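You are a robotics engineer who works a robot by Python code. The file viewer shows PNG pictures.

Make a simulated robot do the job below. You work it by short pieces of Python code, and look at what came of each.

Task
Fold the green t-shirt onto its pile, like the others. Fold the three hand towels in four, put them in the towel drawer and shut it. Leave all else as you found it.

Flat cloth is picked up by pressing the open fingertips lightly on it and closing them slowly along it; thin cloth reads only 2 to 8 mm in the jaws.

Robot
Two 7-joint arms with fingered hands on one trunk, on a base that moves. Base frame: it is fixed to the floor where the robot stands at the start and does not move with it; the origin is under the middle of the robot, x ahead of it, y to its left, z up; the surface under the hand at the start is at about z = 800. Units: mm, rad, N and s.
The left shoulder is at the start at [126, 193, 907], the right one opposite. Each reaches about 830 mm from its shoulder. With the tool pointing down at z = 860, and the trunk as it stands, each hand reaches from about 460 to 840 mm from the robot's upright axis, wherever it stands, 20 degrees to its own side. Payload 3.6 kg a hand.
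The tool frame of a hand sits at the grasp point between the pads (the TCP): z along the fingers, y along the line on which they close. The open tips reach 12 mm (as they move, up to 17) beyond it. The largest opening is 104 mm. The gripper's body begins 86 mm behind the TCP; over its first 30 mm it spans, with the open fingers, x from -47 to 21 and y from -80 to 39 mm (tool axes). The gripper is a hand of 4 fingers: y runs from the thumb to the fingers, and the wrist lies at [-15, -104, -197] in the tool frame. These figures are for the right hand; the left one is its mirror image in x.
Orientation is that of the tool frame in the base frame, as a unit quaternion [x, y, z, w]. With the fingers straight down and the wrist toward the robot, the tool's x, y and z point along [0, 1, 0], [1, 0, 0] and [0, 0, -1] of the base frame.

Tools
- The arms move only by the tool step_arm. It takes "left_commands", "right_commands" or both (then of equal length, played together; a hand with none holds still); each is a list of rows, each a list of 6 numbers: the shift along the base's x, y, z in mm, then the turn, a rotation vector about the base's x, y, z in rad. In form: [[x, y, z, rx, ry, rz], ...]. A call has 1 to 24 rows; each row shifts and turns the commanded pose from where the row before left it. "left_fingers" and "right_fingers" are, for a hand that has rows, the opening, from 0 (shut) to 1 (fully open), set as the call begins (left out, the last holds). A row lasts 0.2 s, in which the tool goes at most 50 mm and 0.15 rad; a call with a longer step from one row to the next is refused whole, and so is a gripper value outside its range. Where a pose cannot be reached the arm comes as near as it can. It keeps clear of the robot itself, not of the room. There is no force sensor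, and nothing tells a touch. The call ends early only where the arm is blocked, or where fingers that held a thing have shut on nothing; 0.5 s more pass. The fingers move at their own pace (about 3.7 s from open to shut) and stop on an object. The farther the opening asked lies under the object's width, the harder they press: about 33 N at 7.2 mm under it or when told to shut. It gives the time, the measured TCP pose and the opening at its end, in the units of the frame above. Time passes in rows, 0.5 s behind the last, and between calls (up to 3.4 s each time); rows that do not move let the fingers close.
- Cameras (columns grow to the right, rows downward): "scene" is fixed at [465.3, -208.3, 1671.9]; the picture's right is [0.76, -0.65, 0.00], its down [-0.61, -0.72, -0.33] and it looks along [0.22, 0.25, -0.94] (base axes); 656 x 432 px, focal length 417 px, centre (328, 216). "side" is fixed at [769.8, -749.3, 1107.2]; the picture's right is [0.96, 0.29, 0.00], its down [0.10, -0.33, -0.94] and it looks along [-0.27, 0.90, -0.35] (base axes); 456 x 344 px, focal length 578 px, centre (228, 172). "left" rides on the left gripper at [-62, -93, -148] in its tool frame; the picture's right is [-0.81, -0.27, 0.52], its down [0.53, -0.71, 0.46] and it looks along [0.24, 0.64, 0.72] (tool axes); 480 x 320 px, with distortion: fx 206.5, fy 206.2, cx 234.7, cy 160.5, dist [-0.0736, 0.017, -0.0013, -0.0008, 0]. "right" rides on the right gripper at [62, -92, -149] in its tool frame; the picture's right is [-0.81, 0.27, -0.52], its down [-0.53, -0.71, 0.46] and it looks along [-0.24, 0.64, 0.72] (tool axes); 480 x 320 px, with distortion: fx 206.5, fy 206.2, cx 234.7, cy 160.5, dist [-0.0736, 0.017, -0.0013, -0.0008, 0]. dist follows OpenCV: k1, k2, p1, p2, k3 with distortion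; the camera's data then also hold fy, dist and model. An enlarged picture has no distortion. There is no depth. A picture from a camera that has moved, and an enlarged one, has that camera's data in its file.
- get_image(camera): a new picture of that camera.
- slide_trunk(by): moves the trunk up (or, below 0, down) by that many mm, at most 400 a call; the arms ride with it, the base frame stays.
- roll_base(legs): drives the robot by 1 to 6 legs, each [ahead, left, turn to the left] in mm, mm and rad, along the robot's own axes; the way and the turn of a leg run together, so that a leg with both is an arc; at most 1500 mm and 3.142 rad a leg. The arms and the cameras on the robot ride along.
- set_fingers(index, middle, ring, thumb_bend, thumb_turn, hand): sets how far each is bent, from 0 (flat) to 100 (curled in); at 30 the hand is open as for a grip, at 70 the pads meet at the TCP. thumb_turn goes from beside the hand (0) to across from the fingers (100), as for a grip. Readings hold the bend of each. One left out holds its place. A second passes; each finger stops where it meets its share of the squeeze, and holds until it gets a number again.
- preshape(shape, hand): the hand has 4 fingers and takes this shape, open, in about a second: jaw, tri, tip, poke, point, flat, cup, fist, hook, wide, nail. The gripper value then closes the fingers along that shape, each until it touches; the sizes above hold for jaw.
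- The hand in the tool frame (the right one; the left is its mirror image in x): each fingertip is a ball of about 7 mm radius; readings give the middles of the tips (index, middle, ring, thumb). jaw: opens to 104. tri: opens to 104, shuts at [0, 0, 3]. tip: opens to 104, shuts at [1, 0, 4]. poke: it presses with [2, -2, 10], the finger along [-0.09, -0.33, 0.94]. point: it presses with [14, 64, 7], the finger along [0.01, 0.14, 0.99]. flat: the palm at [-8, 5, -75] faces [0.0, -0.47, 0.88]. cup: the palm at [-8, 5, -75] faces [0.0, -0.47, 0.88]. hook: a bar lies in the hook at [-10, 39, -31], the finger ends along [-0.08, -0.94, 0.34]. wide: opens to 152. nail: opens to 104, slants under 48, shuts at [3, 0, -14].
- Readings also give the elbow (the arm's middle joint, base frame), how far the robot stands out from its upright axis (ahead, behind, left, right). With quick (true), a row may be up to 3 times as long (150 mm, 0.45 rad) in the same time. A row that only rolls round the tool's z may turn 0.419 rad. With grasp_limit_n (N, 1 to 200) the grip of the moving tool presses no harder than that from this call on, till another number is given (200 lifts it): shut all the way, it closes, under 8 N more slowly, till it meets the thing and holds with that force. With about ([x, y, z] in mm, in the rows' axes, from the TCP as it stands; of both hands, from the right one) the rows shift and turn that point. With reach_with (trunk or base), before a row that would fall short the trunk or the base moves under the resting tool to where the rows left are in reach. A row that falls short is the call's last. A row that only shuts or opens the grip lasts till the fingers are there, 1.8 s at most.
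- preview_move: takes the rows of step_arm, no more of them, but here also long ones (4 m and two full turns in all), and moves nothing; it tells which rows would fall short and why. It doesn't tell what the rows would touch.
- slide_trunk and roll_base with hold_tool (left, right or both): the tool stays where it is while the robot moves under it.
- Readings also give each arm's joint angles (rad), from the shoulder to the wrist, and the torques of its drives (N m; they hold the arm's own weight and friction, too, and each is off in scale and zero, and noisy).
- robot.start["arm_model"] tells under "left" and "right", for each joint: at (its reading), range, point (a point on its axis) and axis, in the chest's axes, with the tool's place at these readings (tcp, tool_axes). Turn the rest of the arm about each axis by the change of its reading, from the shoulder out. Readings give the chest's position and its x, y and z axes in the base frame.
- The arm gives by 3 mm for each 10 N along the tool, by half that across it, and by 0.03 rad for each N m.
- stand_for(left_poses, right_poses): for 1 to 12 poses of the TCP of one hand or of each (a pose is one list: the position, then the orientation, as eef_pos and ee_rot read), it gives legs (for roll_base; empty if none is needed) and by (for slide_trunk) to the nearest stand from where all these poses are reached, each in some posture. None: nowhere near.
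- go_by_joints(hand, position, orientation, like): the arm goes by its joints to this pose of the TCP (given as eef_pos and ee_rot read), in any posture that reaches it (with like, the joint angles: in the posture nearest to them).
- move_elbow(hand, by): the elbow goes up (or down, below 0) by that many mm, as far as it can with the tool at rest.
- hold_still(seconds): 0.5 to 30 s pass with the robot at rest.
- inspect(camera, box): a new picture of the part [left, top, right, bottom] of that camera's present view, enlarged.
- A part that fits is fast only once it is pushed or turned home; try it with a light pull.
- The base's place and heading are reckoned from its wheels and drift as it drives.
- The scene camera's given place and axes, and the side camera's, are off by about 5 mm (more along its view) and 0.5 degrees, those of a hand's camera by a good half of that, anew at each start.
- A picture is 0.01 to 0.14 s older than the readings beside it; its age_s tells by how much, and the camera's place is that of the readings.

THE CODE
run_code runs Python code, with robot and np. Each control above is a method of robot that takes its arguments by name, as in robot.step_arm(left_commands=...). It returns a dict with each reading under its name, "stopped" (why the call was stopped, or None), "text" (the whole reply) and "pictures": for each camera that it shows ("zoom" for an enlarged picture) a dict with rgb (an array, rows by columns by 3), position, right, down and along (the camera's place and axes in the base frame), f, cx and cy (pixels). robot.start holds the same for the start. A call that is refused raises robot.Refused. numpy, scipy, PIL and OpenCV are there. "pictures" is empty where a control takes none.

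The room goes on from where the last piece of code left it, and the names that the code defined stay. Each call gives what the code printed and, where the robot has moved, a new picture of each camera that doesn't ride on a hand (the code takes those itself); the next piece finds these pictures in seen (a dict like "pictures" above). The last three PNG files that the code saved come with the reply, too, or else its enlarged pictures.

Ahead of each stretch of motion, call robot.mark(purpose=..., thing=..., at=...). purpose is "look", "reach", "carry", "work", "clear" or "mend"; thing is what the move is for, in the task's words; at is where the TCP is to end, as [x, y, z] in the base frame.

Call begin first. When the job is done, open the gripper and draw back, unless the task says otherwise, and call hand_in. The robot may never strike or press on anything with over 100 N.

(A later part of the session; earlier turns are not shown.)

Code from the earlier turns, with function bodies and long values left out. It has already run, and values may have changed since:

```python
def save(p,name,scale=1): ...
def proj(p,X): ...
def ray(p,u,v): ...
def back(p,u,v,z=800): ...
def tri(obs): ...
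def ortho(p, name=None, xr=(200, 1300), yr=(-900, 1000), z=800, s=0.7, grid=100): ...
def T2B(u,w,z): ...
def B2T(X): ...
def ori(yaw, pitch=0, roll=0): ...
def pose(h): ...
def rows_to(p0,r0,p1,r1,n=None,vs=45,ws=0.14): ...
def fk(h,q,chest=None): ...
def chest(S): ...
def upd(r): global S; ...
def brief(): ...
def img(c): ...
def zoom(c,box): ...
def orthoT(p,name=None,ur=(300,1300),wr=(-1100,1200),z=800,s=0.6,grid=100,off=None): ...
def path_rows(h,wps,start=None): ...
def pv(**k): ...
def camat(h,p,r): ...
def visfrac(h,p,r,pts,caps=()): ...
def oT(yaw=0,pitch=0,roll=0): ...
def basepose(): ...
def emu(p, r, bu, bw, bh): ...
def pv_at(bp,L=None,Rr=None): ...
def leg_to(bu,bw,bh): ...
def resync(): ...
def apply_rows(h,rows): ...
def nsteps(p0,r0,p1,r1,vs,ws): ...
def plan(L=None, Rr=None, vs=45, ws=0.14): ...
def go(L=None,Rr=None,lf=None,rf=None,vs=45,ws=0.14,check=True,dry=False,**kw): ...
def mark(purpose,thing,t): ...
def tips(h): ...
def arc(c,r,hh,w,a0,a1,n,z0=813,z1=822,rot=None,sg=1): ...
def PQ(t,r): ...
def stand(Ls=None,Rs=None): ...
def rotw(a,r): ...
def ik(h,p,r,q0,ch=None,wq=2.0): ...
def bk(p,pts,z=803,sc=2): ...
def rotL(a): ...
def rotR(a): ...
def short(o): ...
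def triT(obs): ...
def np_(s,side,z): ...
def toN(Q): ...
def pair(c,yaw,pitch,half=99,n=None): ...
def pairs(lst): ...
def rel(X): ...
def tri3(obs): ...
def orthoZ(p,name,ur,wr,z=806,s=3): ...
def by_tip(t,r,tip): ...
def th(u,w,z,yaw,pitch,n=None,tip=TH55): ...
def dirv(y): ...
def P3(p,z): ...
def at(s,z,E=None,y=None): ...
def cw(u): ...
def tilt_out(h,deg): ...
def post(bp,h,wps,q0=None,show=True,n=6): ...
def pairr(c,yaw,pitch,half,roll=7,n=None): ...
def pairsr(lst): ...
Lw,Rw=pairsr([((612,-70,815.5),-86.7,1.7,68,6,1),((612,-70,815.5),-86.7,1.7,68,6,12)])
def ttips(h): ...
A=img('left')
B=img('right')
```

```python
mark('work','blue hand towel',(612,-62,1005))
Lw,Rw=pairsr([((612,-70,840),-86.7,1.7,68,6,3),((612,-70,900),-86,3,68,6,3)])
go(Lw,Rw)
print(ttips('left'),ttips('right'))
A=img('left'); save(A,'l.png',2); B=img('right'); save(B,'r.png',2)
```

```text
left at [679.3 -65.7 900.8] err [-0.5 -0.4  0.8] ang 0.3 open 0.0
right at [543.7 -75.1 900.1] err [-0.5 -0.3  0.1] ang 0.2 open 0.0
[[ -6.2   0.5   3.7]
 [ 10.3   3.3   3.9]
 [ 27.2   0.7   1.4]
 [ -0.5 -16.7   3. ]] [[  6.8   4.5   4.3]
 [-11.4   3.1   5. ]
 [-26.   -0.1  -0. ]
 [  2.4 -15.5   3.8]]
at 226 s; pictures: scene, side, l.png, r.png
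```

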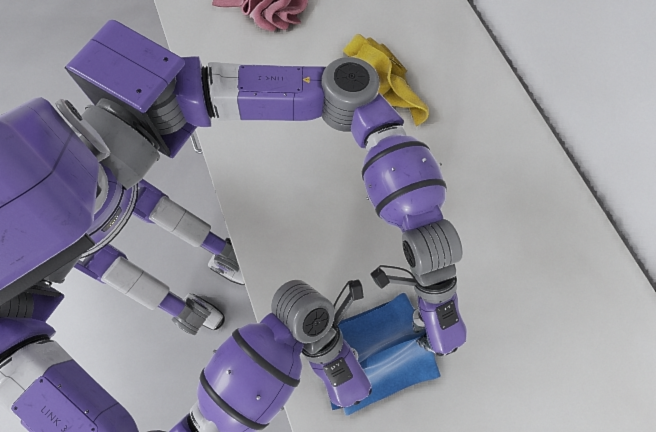

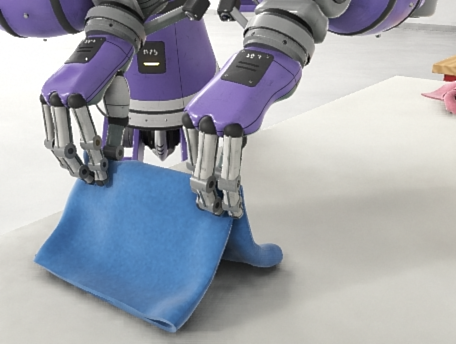

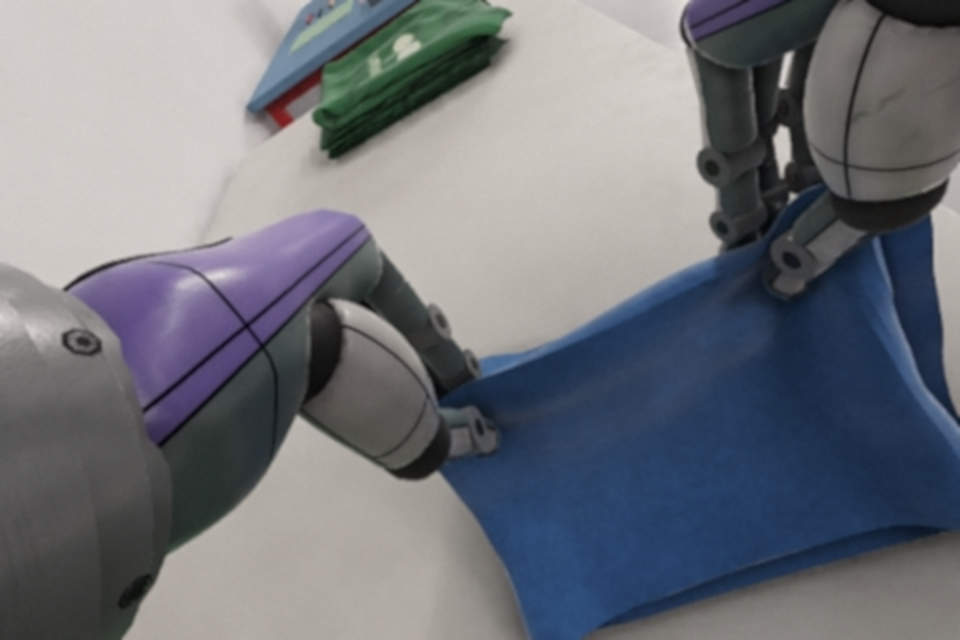

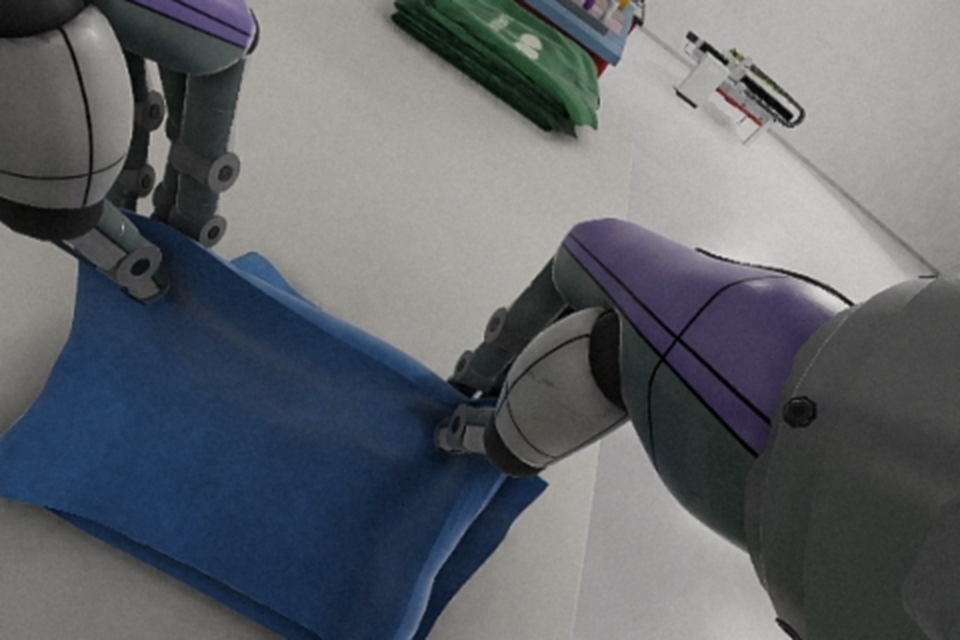

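```python
Lw,Rw=pairsr([((606,-45,1005),-76,8,68,6,4)])
go(Lw,Rw)
A=img('left'); save(A,'l.png',2); B=img('right'); save(B,'r.png',2)
zs=zoom('side',[20,0,320,300]); save(zs,'zs.png',2)
```

```text
left at [ 671.7  -28.6 1005.3] err [-0.2 -0.   0.3] ang 0.3 open 0.0
right at [ 539.1  -60.4 1005.5] err [-1.   1.1  0.5] ang 0.3 open 0.0
at 229 s; pictures: scene, side, l.png, r.png, zs.png
```

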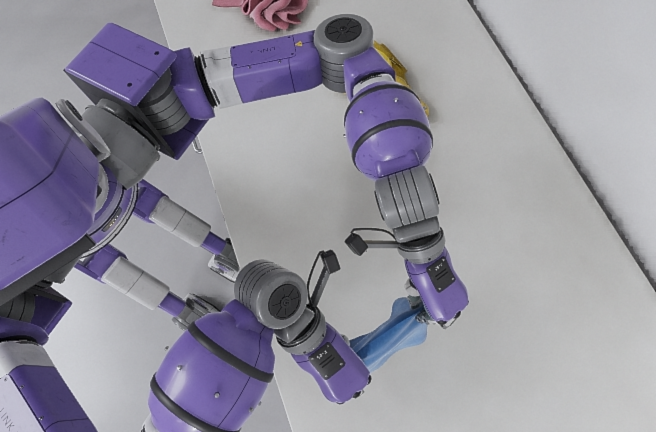

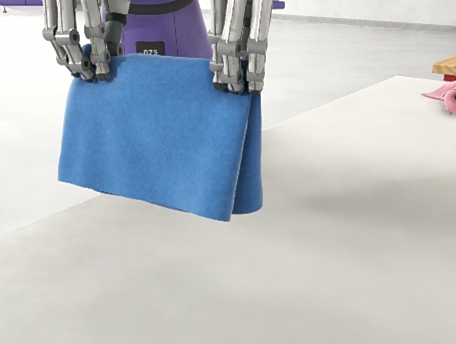

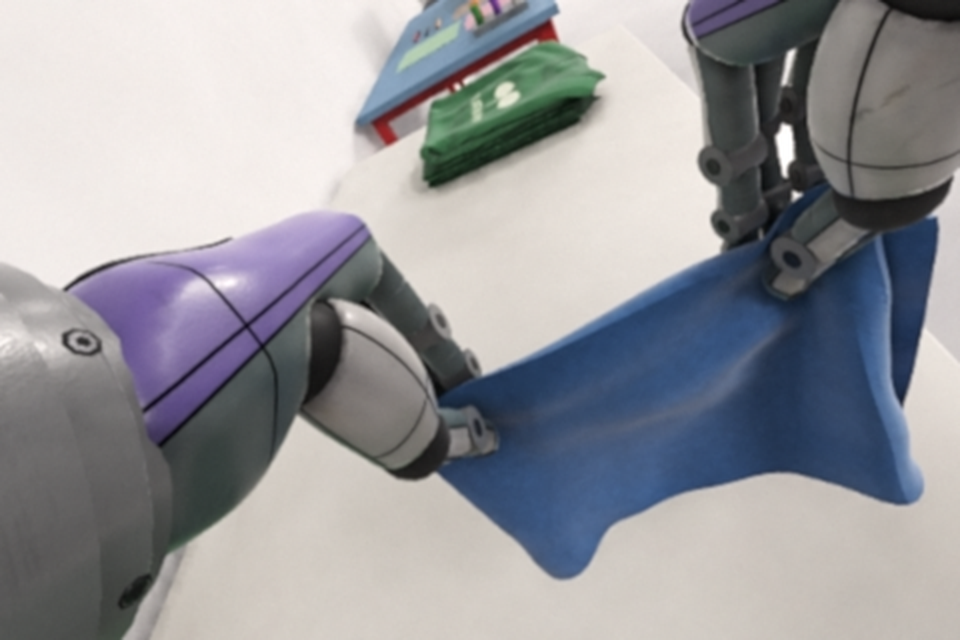

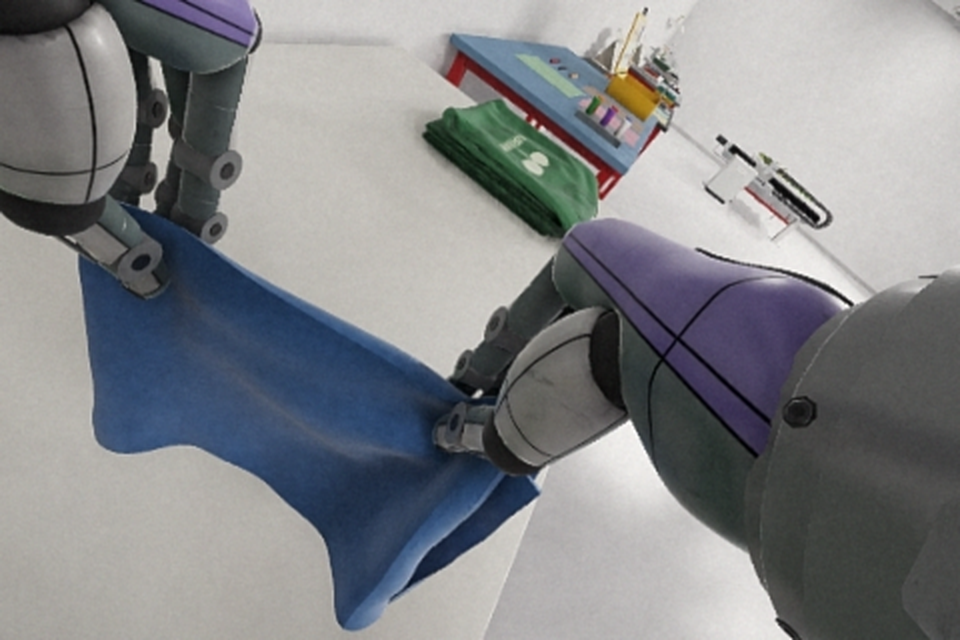

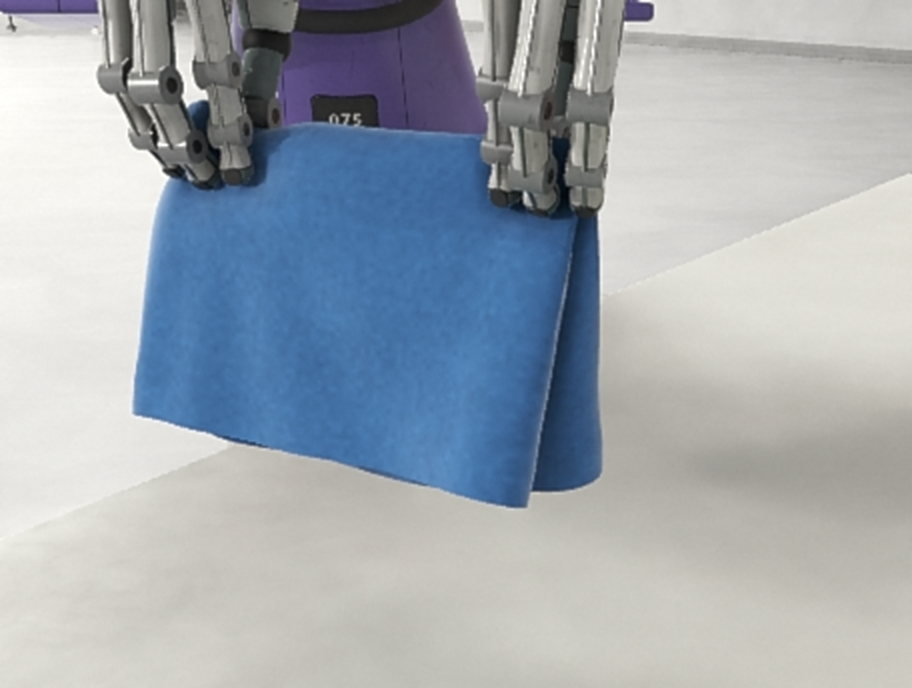

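```python
zb=zoom('right',[140,210,300,320]); save(zb,'zb.png',2)
za=zoom('left',[360,80,480,270]); save(za,'za.png',2)
zc=zoom('scene',[320,270,460,400]); save(zc,'zc.png',1.5)
print('roll bottom',triT([(A,910,500),(B,350,628)]),'nose bottom',triT([(A,565,577),(B,115,452)]))
print('inner crest corner',triT([(A,936,219),(B,540,492)]))
print('side bottom L',bk(zs,[(135,412)],880),)
```

```text
Traceback (most recent call last):
  File "code111", line 4, in <module>
    zc=zoom('scene',[320,270,460,400]); save(zc,'zc.png',1.5)
                                        ~~~~^^^^^^^^^^^^^^^^^
  File "code1", line 8, in save
    if scale!=1: im=im.resize((im.width*scale,im.height*scale),Image.LANCZOS)
                    ~~~~~~~~~^^^^^^^^^^^^^^^^^^^^^^^^^^^^^^^^^^^^^^^^^^^^^^^^
TypeError: 'float' object cannot be interpreted as an integer
at 230 s; pictures: zb.png, za.png
```

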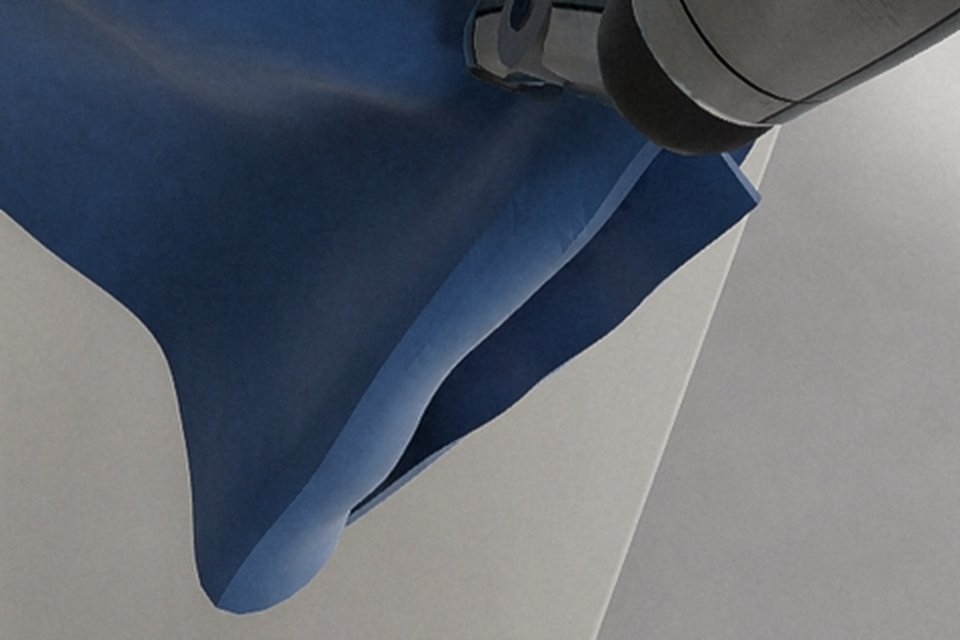

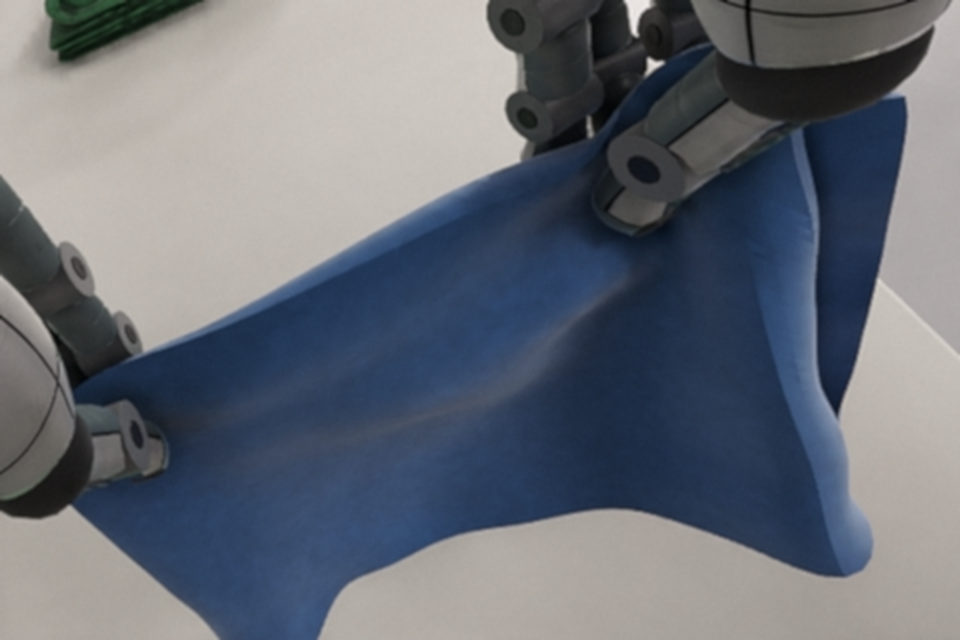

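```python
print('roll bottom',triT([(A,910,500),(B,350,628)]),'nose bottom thumb side',triT([(A,565,577),(B,115,452)]))
print('inner crest corner',triT([(A,936,219),(B,540,492)]))
zc=zoom('scene',[320,270,460,400]); save(zc,'zc.png',2)
def along_plane(p,x,y,sc,P0,n):
    o=np.array(p['position'],float); d=back(p,x/sc,y/sc,0)-o; d/=np.linalg.norm(d)
    P0=T2B(*P0); n=T2B(*n); t=((P0-o)@n)/(d@n); return B2T(o+t*d).round(1)
nrm=(np.cos(np.radians(-76)),np.sin(np.radians(-76)),0)
for off in (0,15,30):
    P0=np.array([606,-45,1000])+off*np.array(nrm)
    print(off,[along_plane(zs,x,y,2,P0,nrm) for x,y in [(135,412),(330,462),(527,507)]])
P0=np.array([606,-45,1000])-25*np.array(nrm); print('thumb side nose',along_plane(zs,598,485,2,P0,nrm))
```

```text
roll bottom (array([509.8,  12.5, 896.1]), array([1., 1.])) nose bottom thumb side (array([712.1,  -2.5, 758.9]), array([2.6, 2.6]))
inner crest corner (array([ 491.3,  -45.6, 1005.4]), array([0.3, 0.3]))
0 [array([468.5, -79.3, 875.5]), array([573.1, -53.2, 866.7]), array([667.7, -29.6, 861.4])]
15 [array([484.3, -90.8, 882.7]), array([585.6, -65.5, 874.2]), array([677.3, -42.7, 869.1])]
30 [array([ 500. , -102.4,  889.9]), array([598.1, -77.9, 881.7]), array([686.8, -55.8, 876.7])]
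thumb side nose [6.847e+02 4.000e-01 8.655e+02]
at 230 s; pictures: zc.png
```

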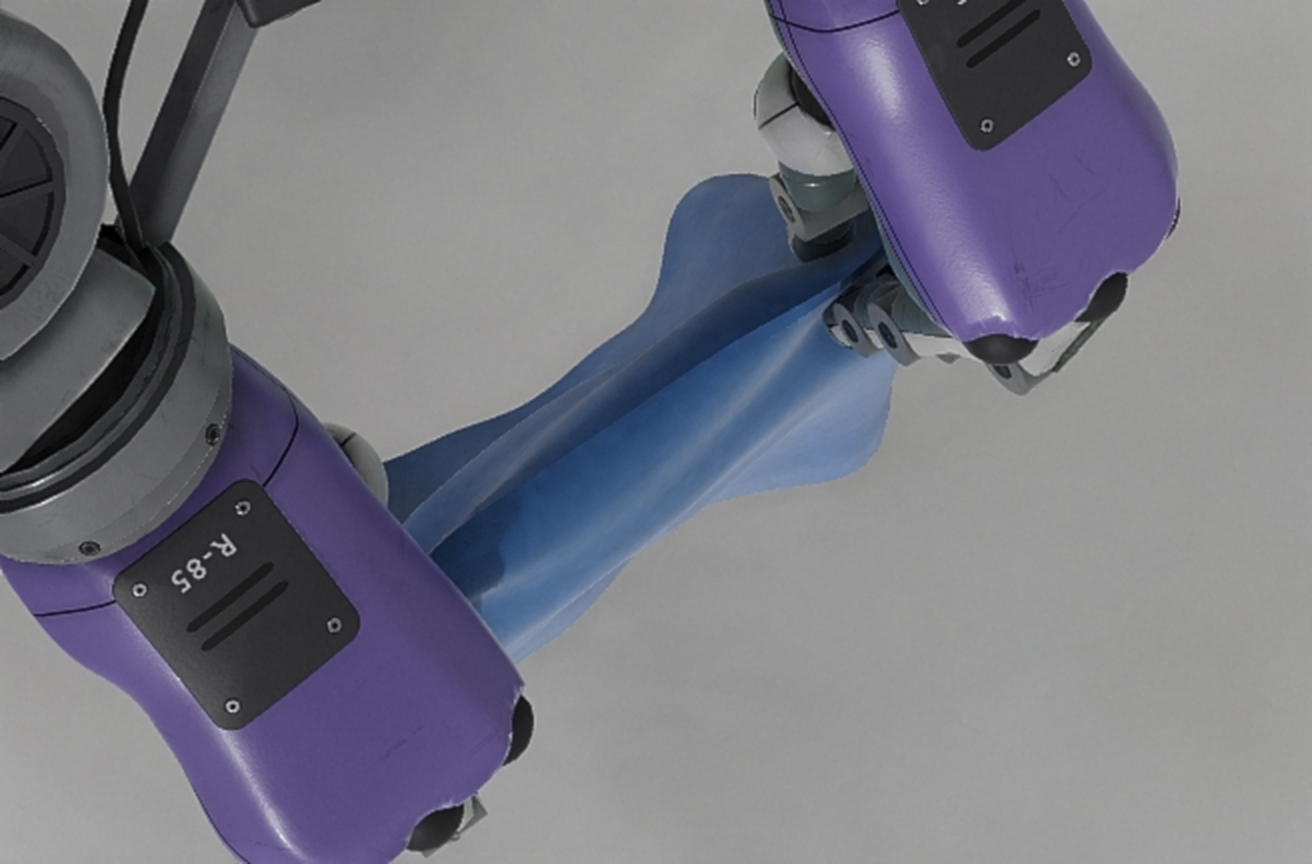

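```python
layp=[((660,290,990),0,15,68,6,3),((625,290,945),0,25,68,6,2),((580,290,918),0,30,68,6,2),((540,290,888),0,34,68,6,2),((505,290,857),0,38,68,6,2),((478,290,830),0,40,68,6,3)]
Lw,Rw=pairsr(layp)
for bp in [(-70,290,0)]:
    print(bp, short(pv_at(bp,[(T2B(*w[0]),w[1]) for w in Lw],[(T2B(*w[0]),w[1]) for w in Rw])))
    post(bp,'left',Lw);post(bp,'right',Rw)
print(leg_to(-70,290,0))
```

```text
(-70, 290, 0) ['ok']
   l [660. 358. 990.] res 0.0 q [ 2.16  0.45 -1.48  1.33  0.88 -1.05  1.05] marg 0.81 elbz 1120
   l [625. 358. 945.] res 0.0 q [ 2.02  0.59 -1.52  1.66  0.47 -1.05  1.37] marg 0.85 elbz 1079
   l [580. 358. 918.] res 0.0 q [ 1.91  0.67 -1.54  1.89  0.22 -1.15  1.54] marg 0.63 elbz 1053
   l [540. 358. 888.] res 0.0 q [ 1.8   0.71 -1.59  2.03 -0.01 -1.24  1.65] marg 0.48 elbz 1026
   l [505. 358. 857.] res 0.0 q [ 1.69  0.73 -1.65  2.11 -0.25 -1.31  1.74] marg 0.40 elbz 999
   l [478. 358. 830.] res 0.0 q [ 1.6   0.73 -1.7   2.14 -0.41 -1.37  1.79] marg 0.38 elbz 979
   r [660. 222. 990.] res 0.0 q [ 2.21  0.47 -1.56  1.34  0.92 -1.01  1.09] marg 0.76 elbz 1132
   r [625. 222. 945.] res 0.0 q [ 2.07  0.6  -1.59  1.67  0.49 -1.03  1.43] marg 0.85 elbz 1093
   r [580. 222. 918.] res 0.0 q [ 1.97  0.68 -1.62  1.89  0.23 -1.14  1.59] marg 0.62 elbz 1067
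   r [540. 222. 888.] res 0.0 q [ 1.87  0.72 -1.66  2.04 -0.   -1.24  1.71] marg 0.48 elbz 1040
   r [505. 222. 857.] res 0.0 q [ 1.75  0.73 -1.73  2.11 -0.24 -1.33  1.79] marg 0.40 elbz 1013
   r [478. 222. 830.] res 0.0 q [ 1.67  0.73 -1.78  2.14 -0.39 -1.39  1.85] marg 0.37 elbz 992
[-210.995069170905, -205.46949432689868, 0.9014061251131001]
at 230 s; pictures: scene, side
```

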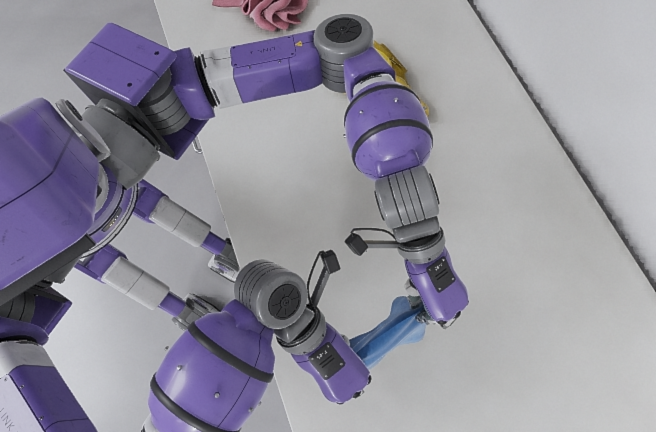

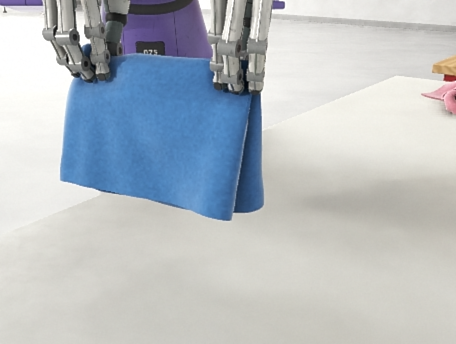

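```python
mark('carry','blue hand towel',(478,290,830))
r=upd(robot.roll_base(legs=[leg_to(-70,290,0)])); print(r['stopped']); resync(); print(basepose())
layp=[((690,290,985),0,18,68,6,3),((655,290,952),0,26,68,6,2),((595,290,920),0,31,68,6,3),((548,290,890),0,35,68,6,2),((510,290,858),0,38,68,6,2),((482,290,832),0,40,68,6,3)]
Lw,Rw=pairsr(layp); go(Lw,Rw); brief()
A=img('left'); save(A,'l.png',2); B=img('right'); save(B,'r.png',2)
print(np.round(tips('left'),1),np.round(tips('right'),1))
```

```text
None
(np.float64(-70.76848834003708), np.float64(293.9851544858448), np.float64(1.0653505558136551))
left at [480.4 357.9 832.5] err [-1.6 -0.1  0.5] ang 0.3 open 0.0
right at [481.4 221.9 834.1] err [-0.6 -0.1  2.1] ang 0.1 open 0.0
left T [480.4 357.9 832.5] B [572.0, 178.0, 832.5] open 0.0 q [ 1.6   0.71 -1.69  2.12 -0.4  -1.35  1.78] elb [223. 671. 977.]
right T [481.4 221.9 834.1] B [527.8, 49.4, 834.1] open 0.0 q [ 1.67  0.76 -1.77  2.15 -0.39 -1.38  1.84] elb [236. -90. 994.]
base [30.5, 300.6, -0.32] chest [91.4, 277.7, 1119.7] [0.8036, -0.2676, -0.5317] trunk [-342.0, 194.0] out [570.0, 280.0, 440.0, 450.0] clock 237.3
[[482.7 351.3 830.5]
 [488.1 366.9 831. ]
 [484.4 385.3 830.8]
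 [470.1 361.5 819.5]] [[488.7 229.1 834. ]
 [484.4 211.5 829.4]
 [483.1 196.1 831.9]
 [474.5 231.9 825.6]]
at 237 s; pictures: scene, side, l.png, r.png
```

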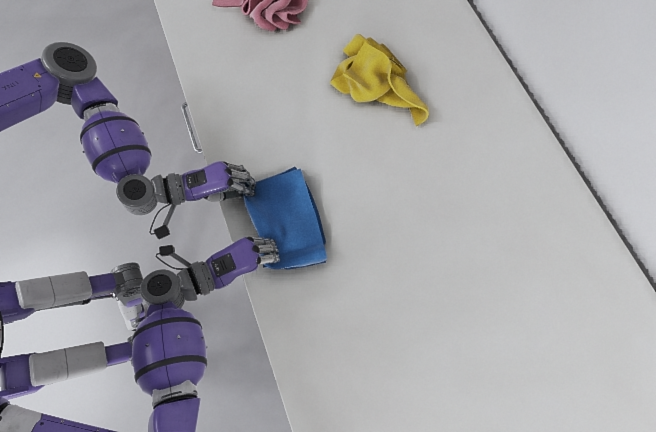

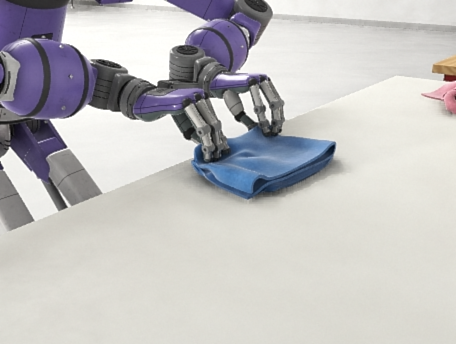

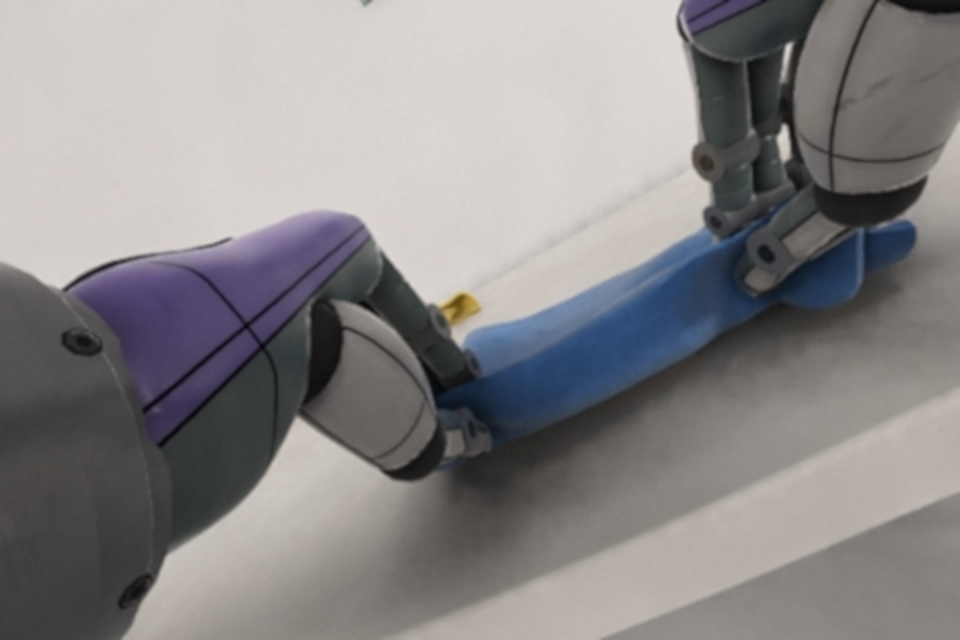

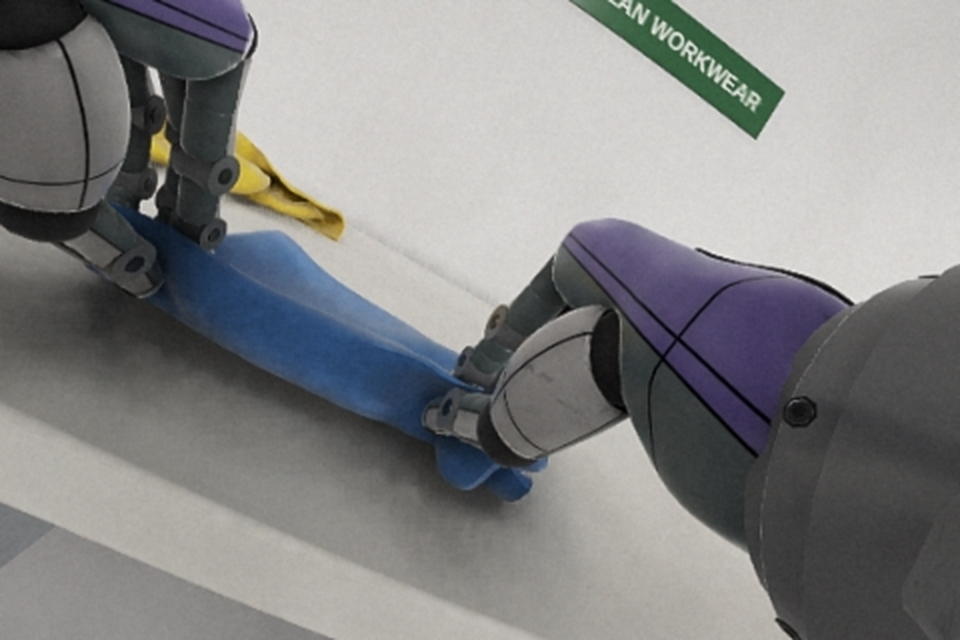

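```python
mark('clear','blue hand towel',(450,290,960))
Lw,Rw=pairsr([((481,290,834),0,40,68,6,3),((462,290,848),0,40,68,6,3),((440,290,880),0,38,72,6,2),((455,295,960),0,22,85,3,3)])
go(Lw,Rw,lf=0.45,rf=0.45)
A=img('left'); save(A,'l.png',2)
zc=zoom('scene',[215,140,365,290]); save(zc,'zc.png',2)
zs=zoom('side',[170,105,360,225]); save(zs,'zs.png',2)
```

```text
left at [453.6 380.  960.5] err [-1.4 -0.   0.5] ang 0.2 open 47.5
right at [454.9 208.7 959.7] err [-0.1 -1.3 -0.3] ang 0.2 open 47.5
at 242 s; pictures: scene, side, l.png, zc.png, zs.png
```

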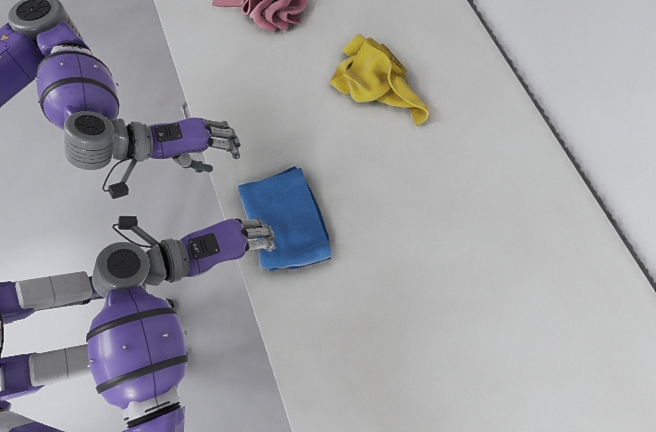

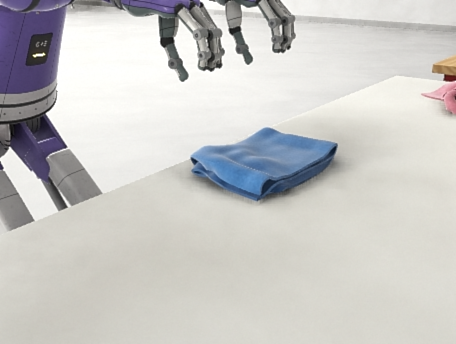

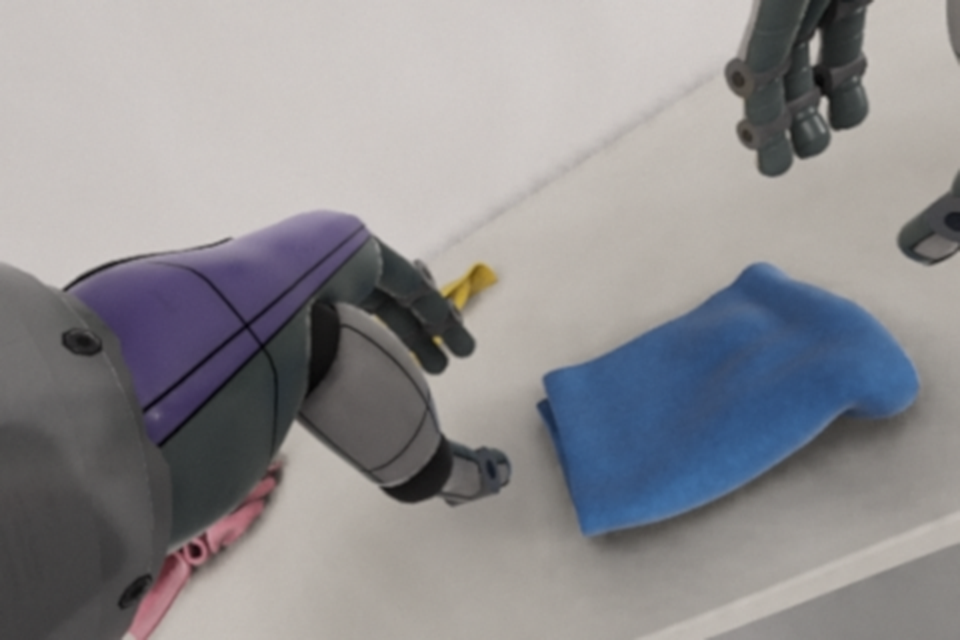

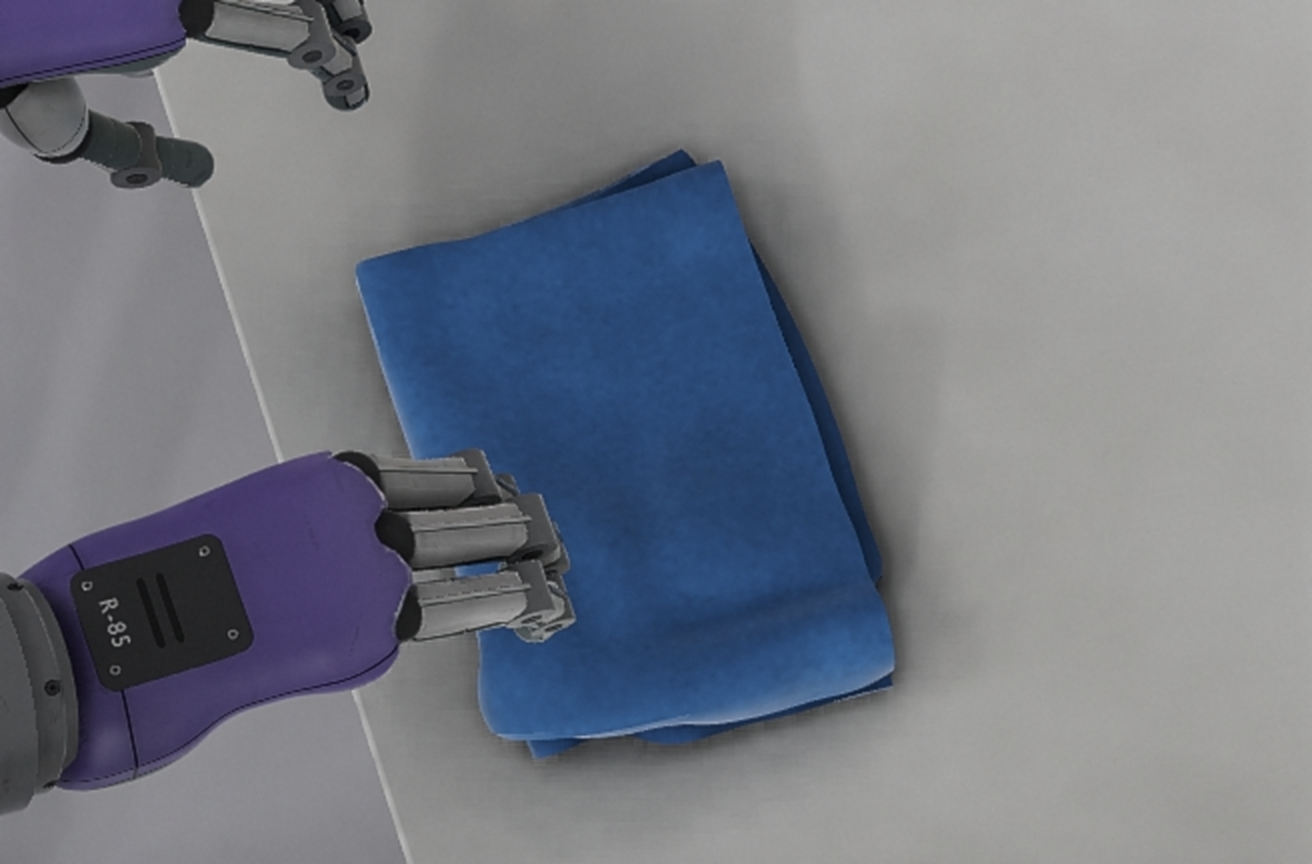

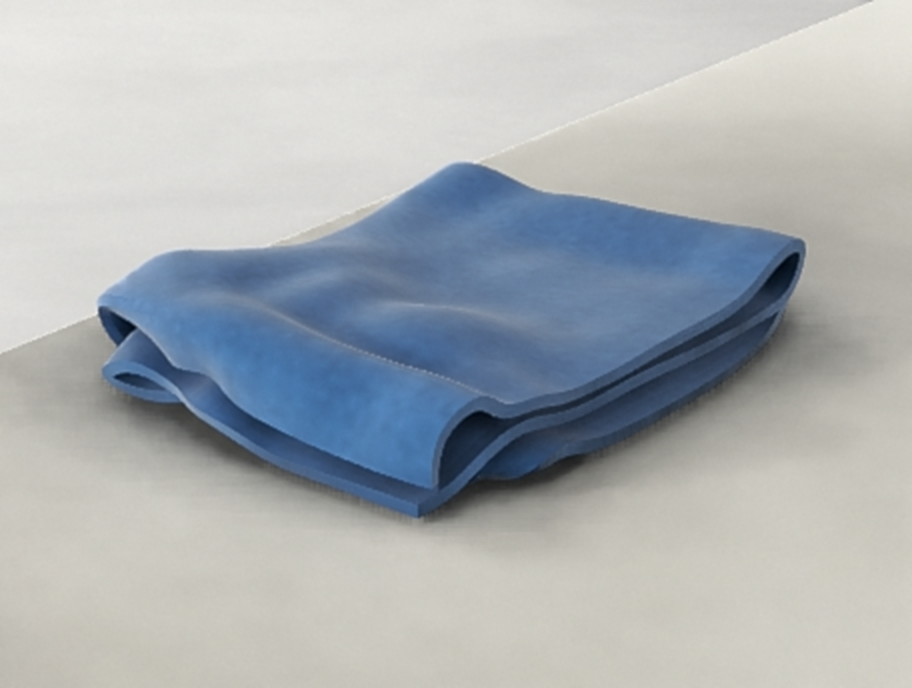

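```python
zy=zoom('scene',[320,25,445,135]); save(zy,'zy.png',2)
B=img('right'); save(B,'r.png',2)
orthoT(zy,'oy.png',ur=(700,1000),wr=(350,720),s=3,grid=50,z=815)
```

```text
at 242 s; pictures: zy.png, r.png, oy.png
```

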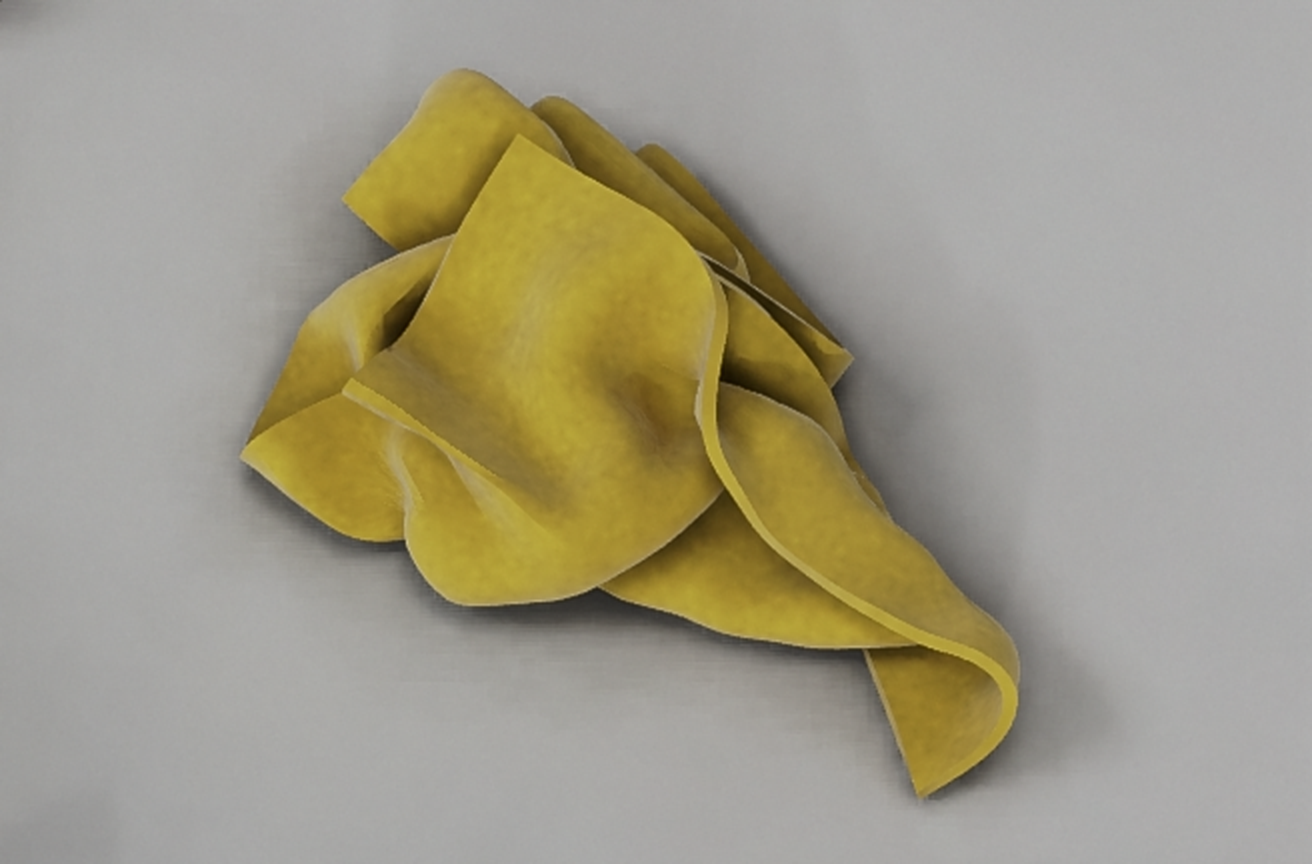

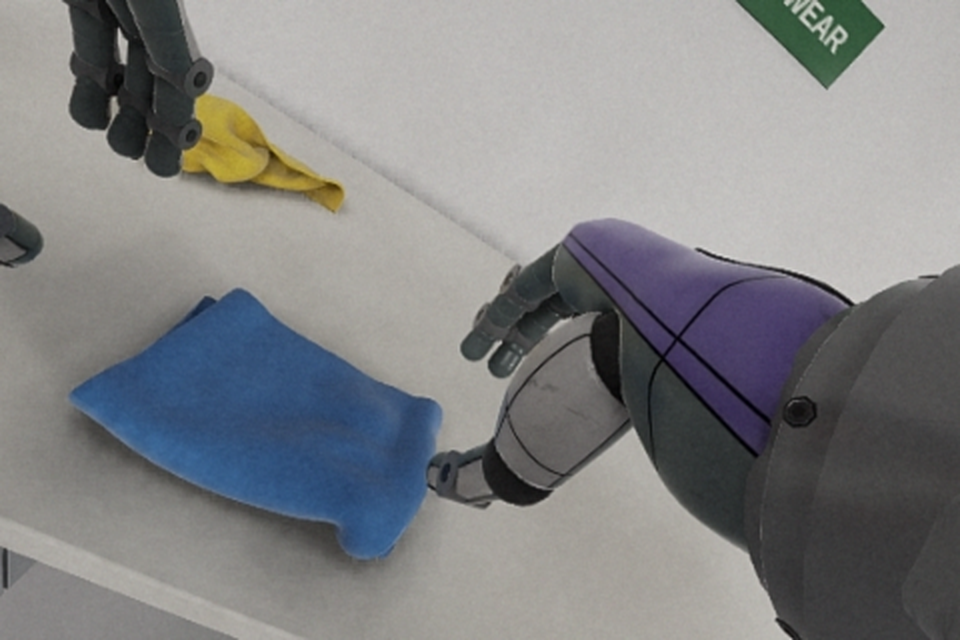

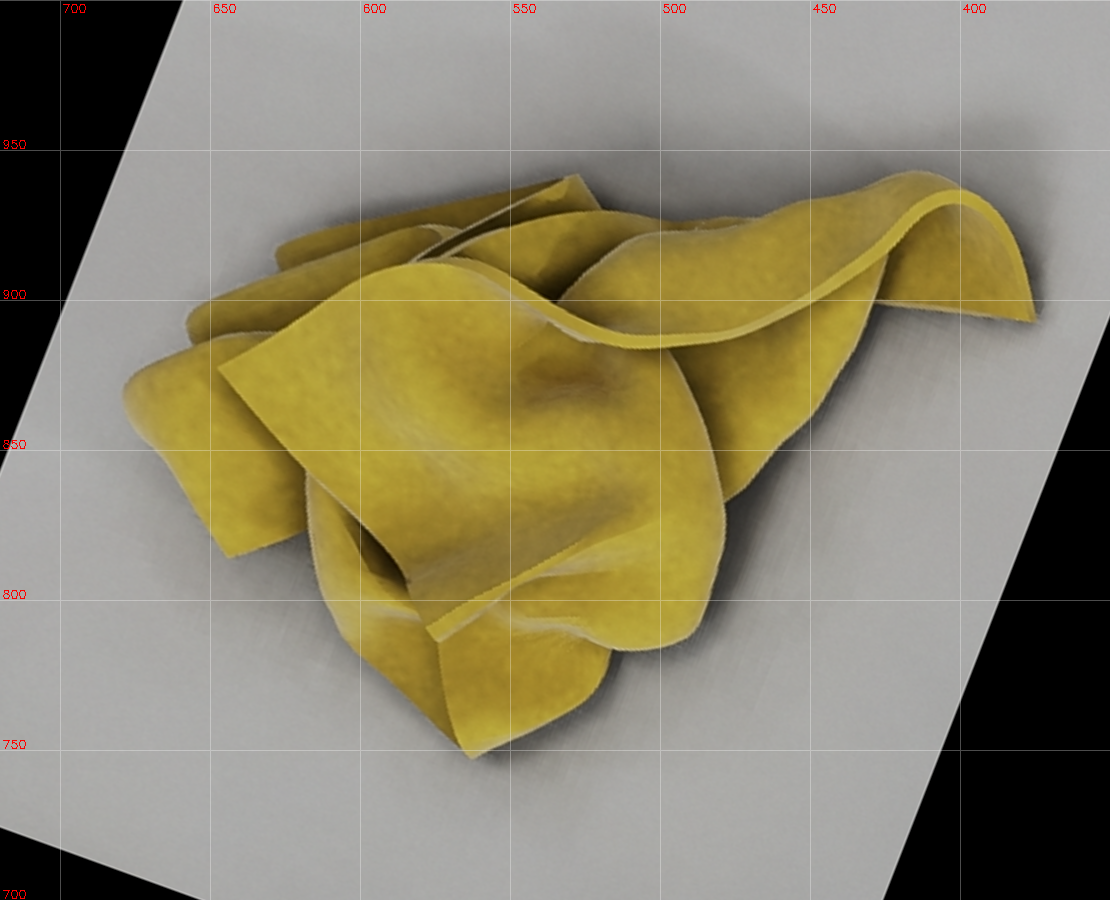

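```python
mark('reach','yellow hand towel',(850,510,990))
r=upd(robot.roll_base(legs=[leg_to(270,510,0)])); print(r['stopped']); resync(); print(basepose())
go([((840,640,985),oT(0,0))],[((860,385,975),oT(0,0))],lf=0.5,rf=0.5); brief()
A=img('left'); save(A,'l.png',2); B=img('right'); save(B,'r.png',2)
```

```text
None
(np.float64(275.43212734826557), np.float64(501.88345581858823), np.float64(0.2632096426305033))
left at [839.5 640.2 985.9] err [-0.5  0.2  0.9] ang 0.2 open 51.2
right at [859.8 384.9 975.2] err [-0.2 -0.1  0.2] ang 0.1 open 51.2
left T [839.5 640.2 985.9] B [1004.5, 325.0, 985.9] open 51.2 q [ 2.08  0.77 -1.26  1.92  1.05 -1.54  1.07] elb [ 594.  895. 1105.]
right T [859.8 384.9 975.2] B [938.8, 77.5, 975.2] open 51.2 q [ 2.16  0.73 -1.41  1.85  1.06 -1.45  1.12] elb [ 609.  125. 1122.]
base [426.6, 381.9, -0.334] chest [485.2, 362.1, 1120.2] [0.8014, -0.2752, -0.531] trunk [-342.0, 195.0] out [650.0, 280.0, 460.0, 450.0] clock 245.7
at 246 s; pictures: scene, side, l.png, r.png
```

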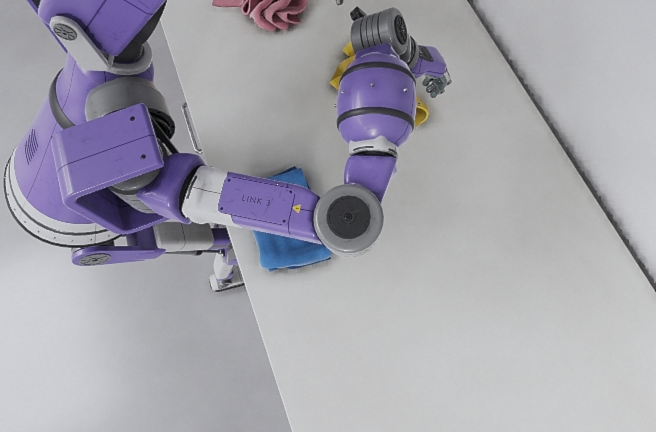

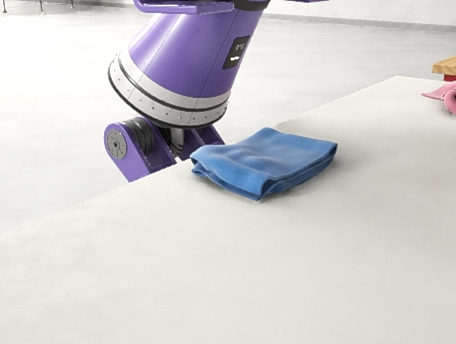

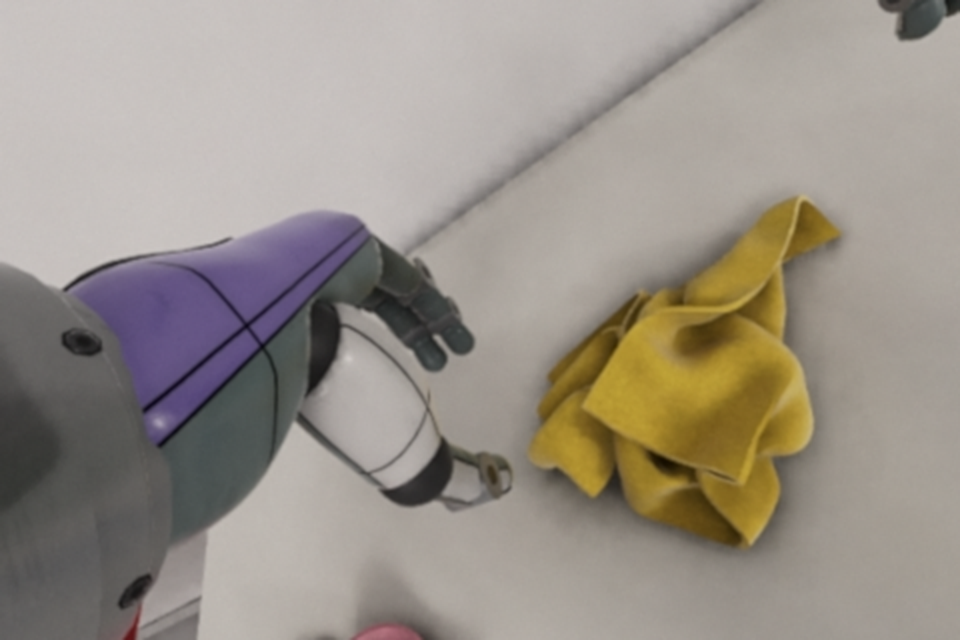

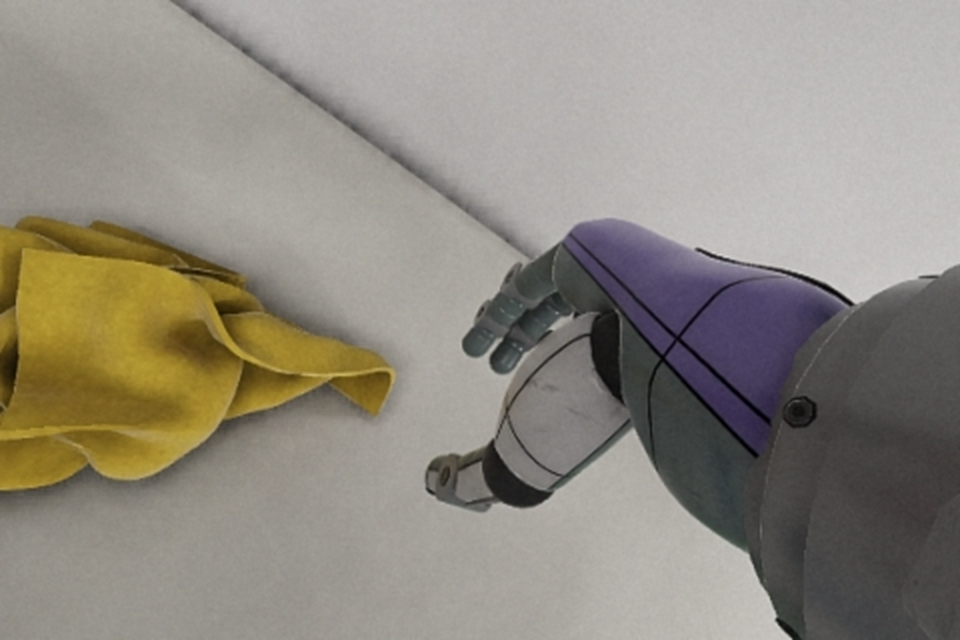

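```python
za=zoom('left',[255,90,435,285]); save(za,'za.png',2)
zb=zoom('right',[0,100,210,250]); save(zb,'zb.png',2)
print('C1',triT([(A,583,406),(B,22,248)]),tri3([(A,583,406,2),(zy,519,135,2)]))
print('C2',triT([(A,841,235),(B,376,416)]),tri3([(A,841,235,2),(zy,921,797,2)]))
```

```text
C1 (array([863.3, 614.3, 864.6]), array([0.6, 0.6])) (array([863.8, 615.3, 856.1]), array([3.5, 3.5]))
C2 (array([908.9, 384.5, 798.7]), array([0.8, 0.8])) (array([905.1, 384.6, 797.4]), array([3.2, 3.2]))
at 246 s; pictures: za.png, zb.png
```

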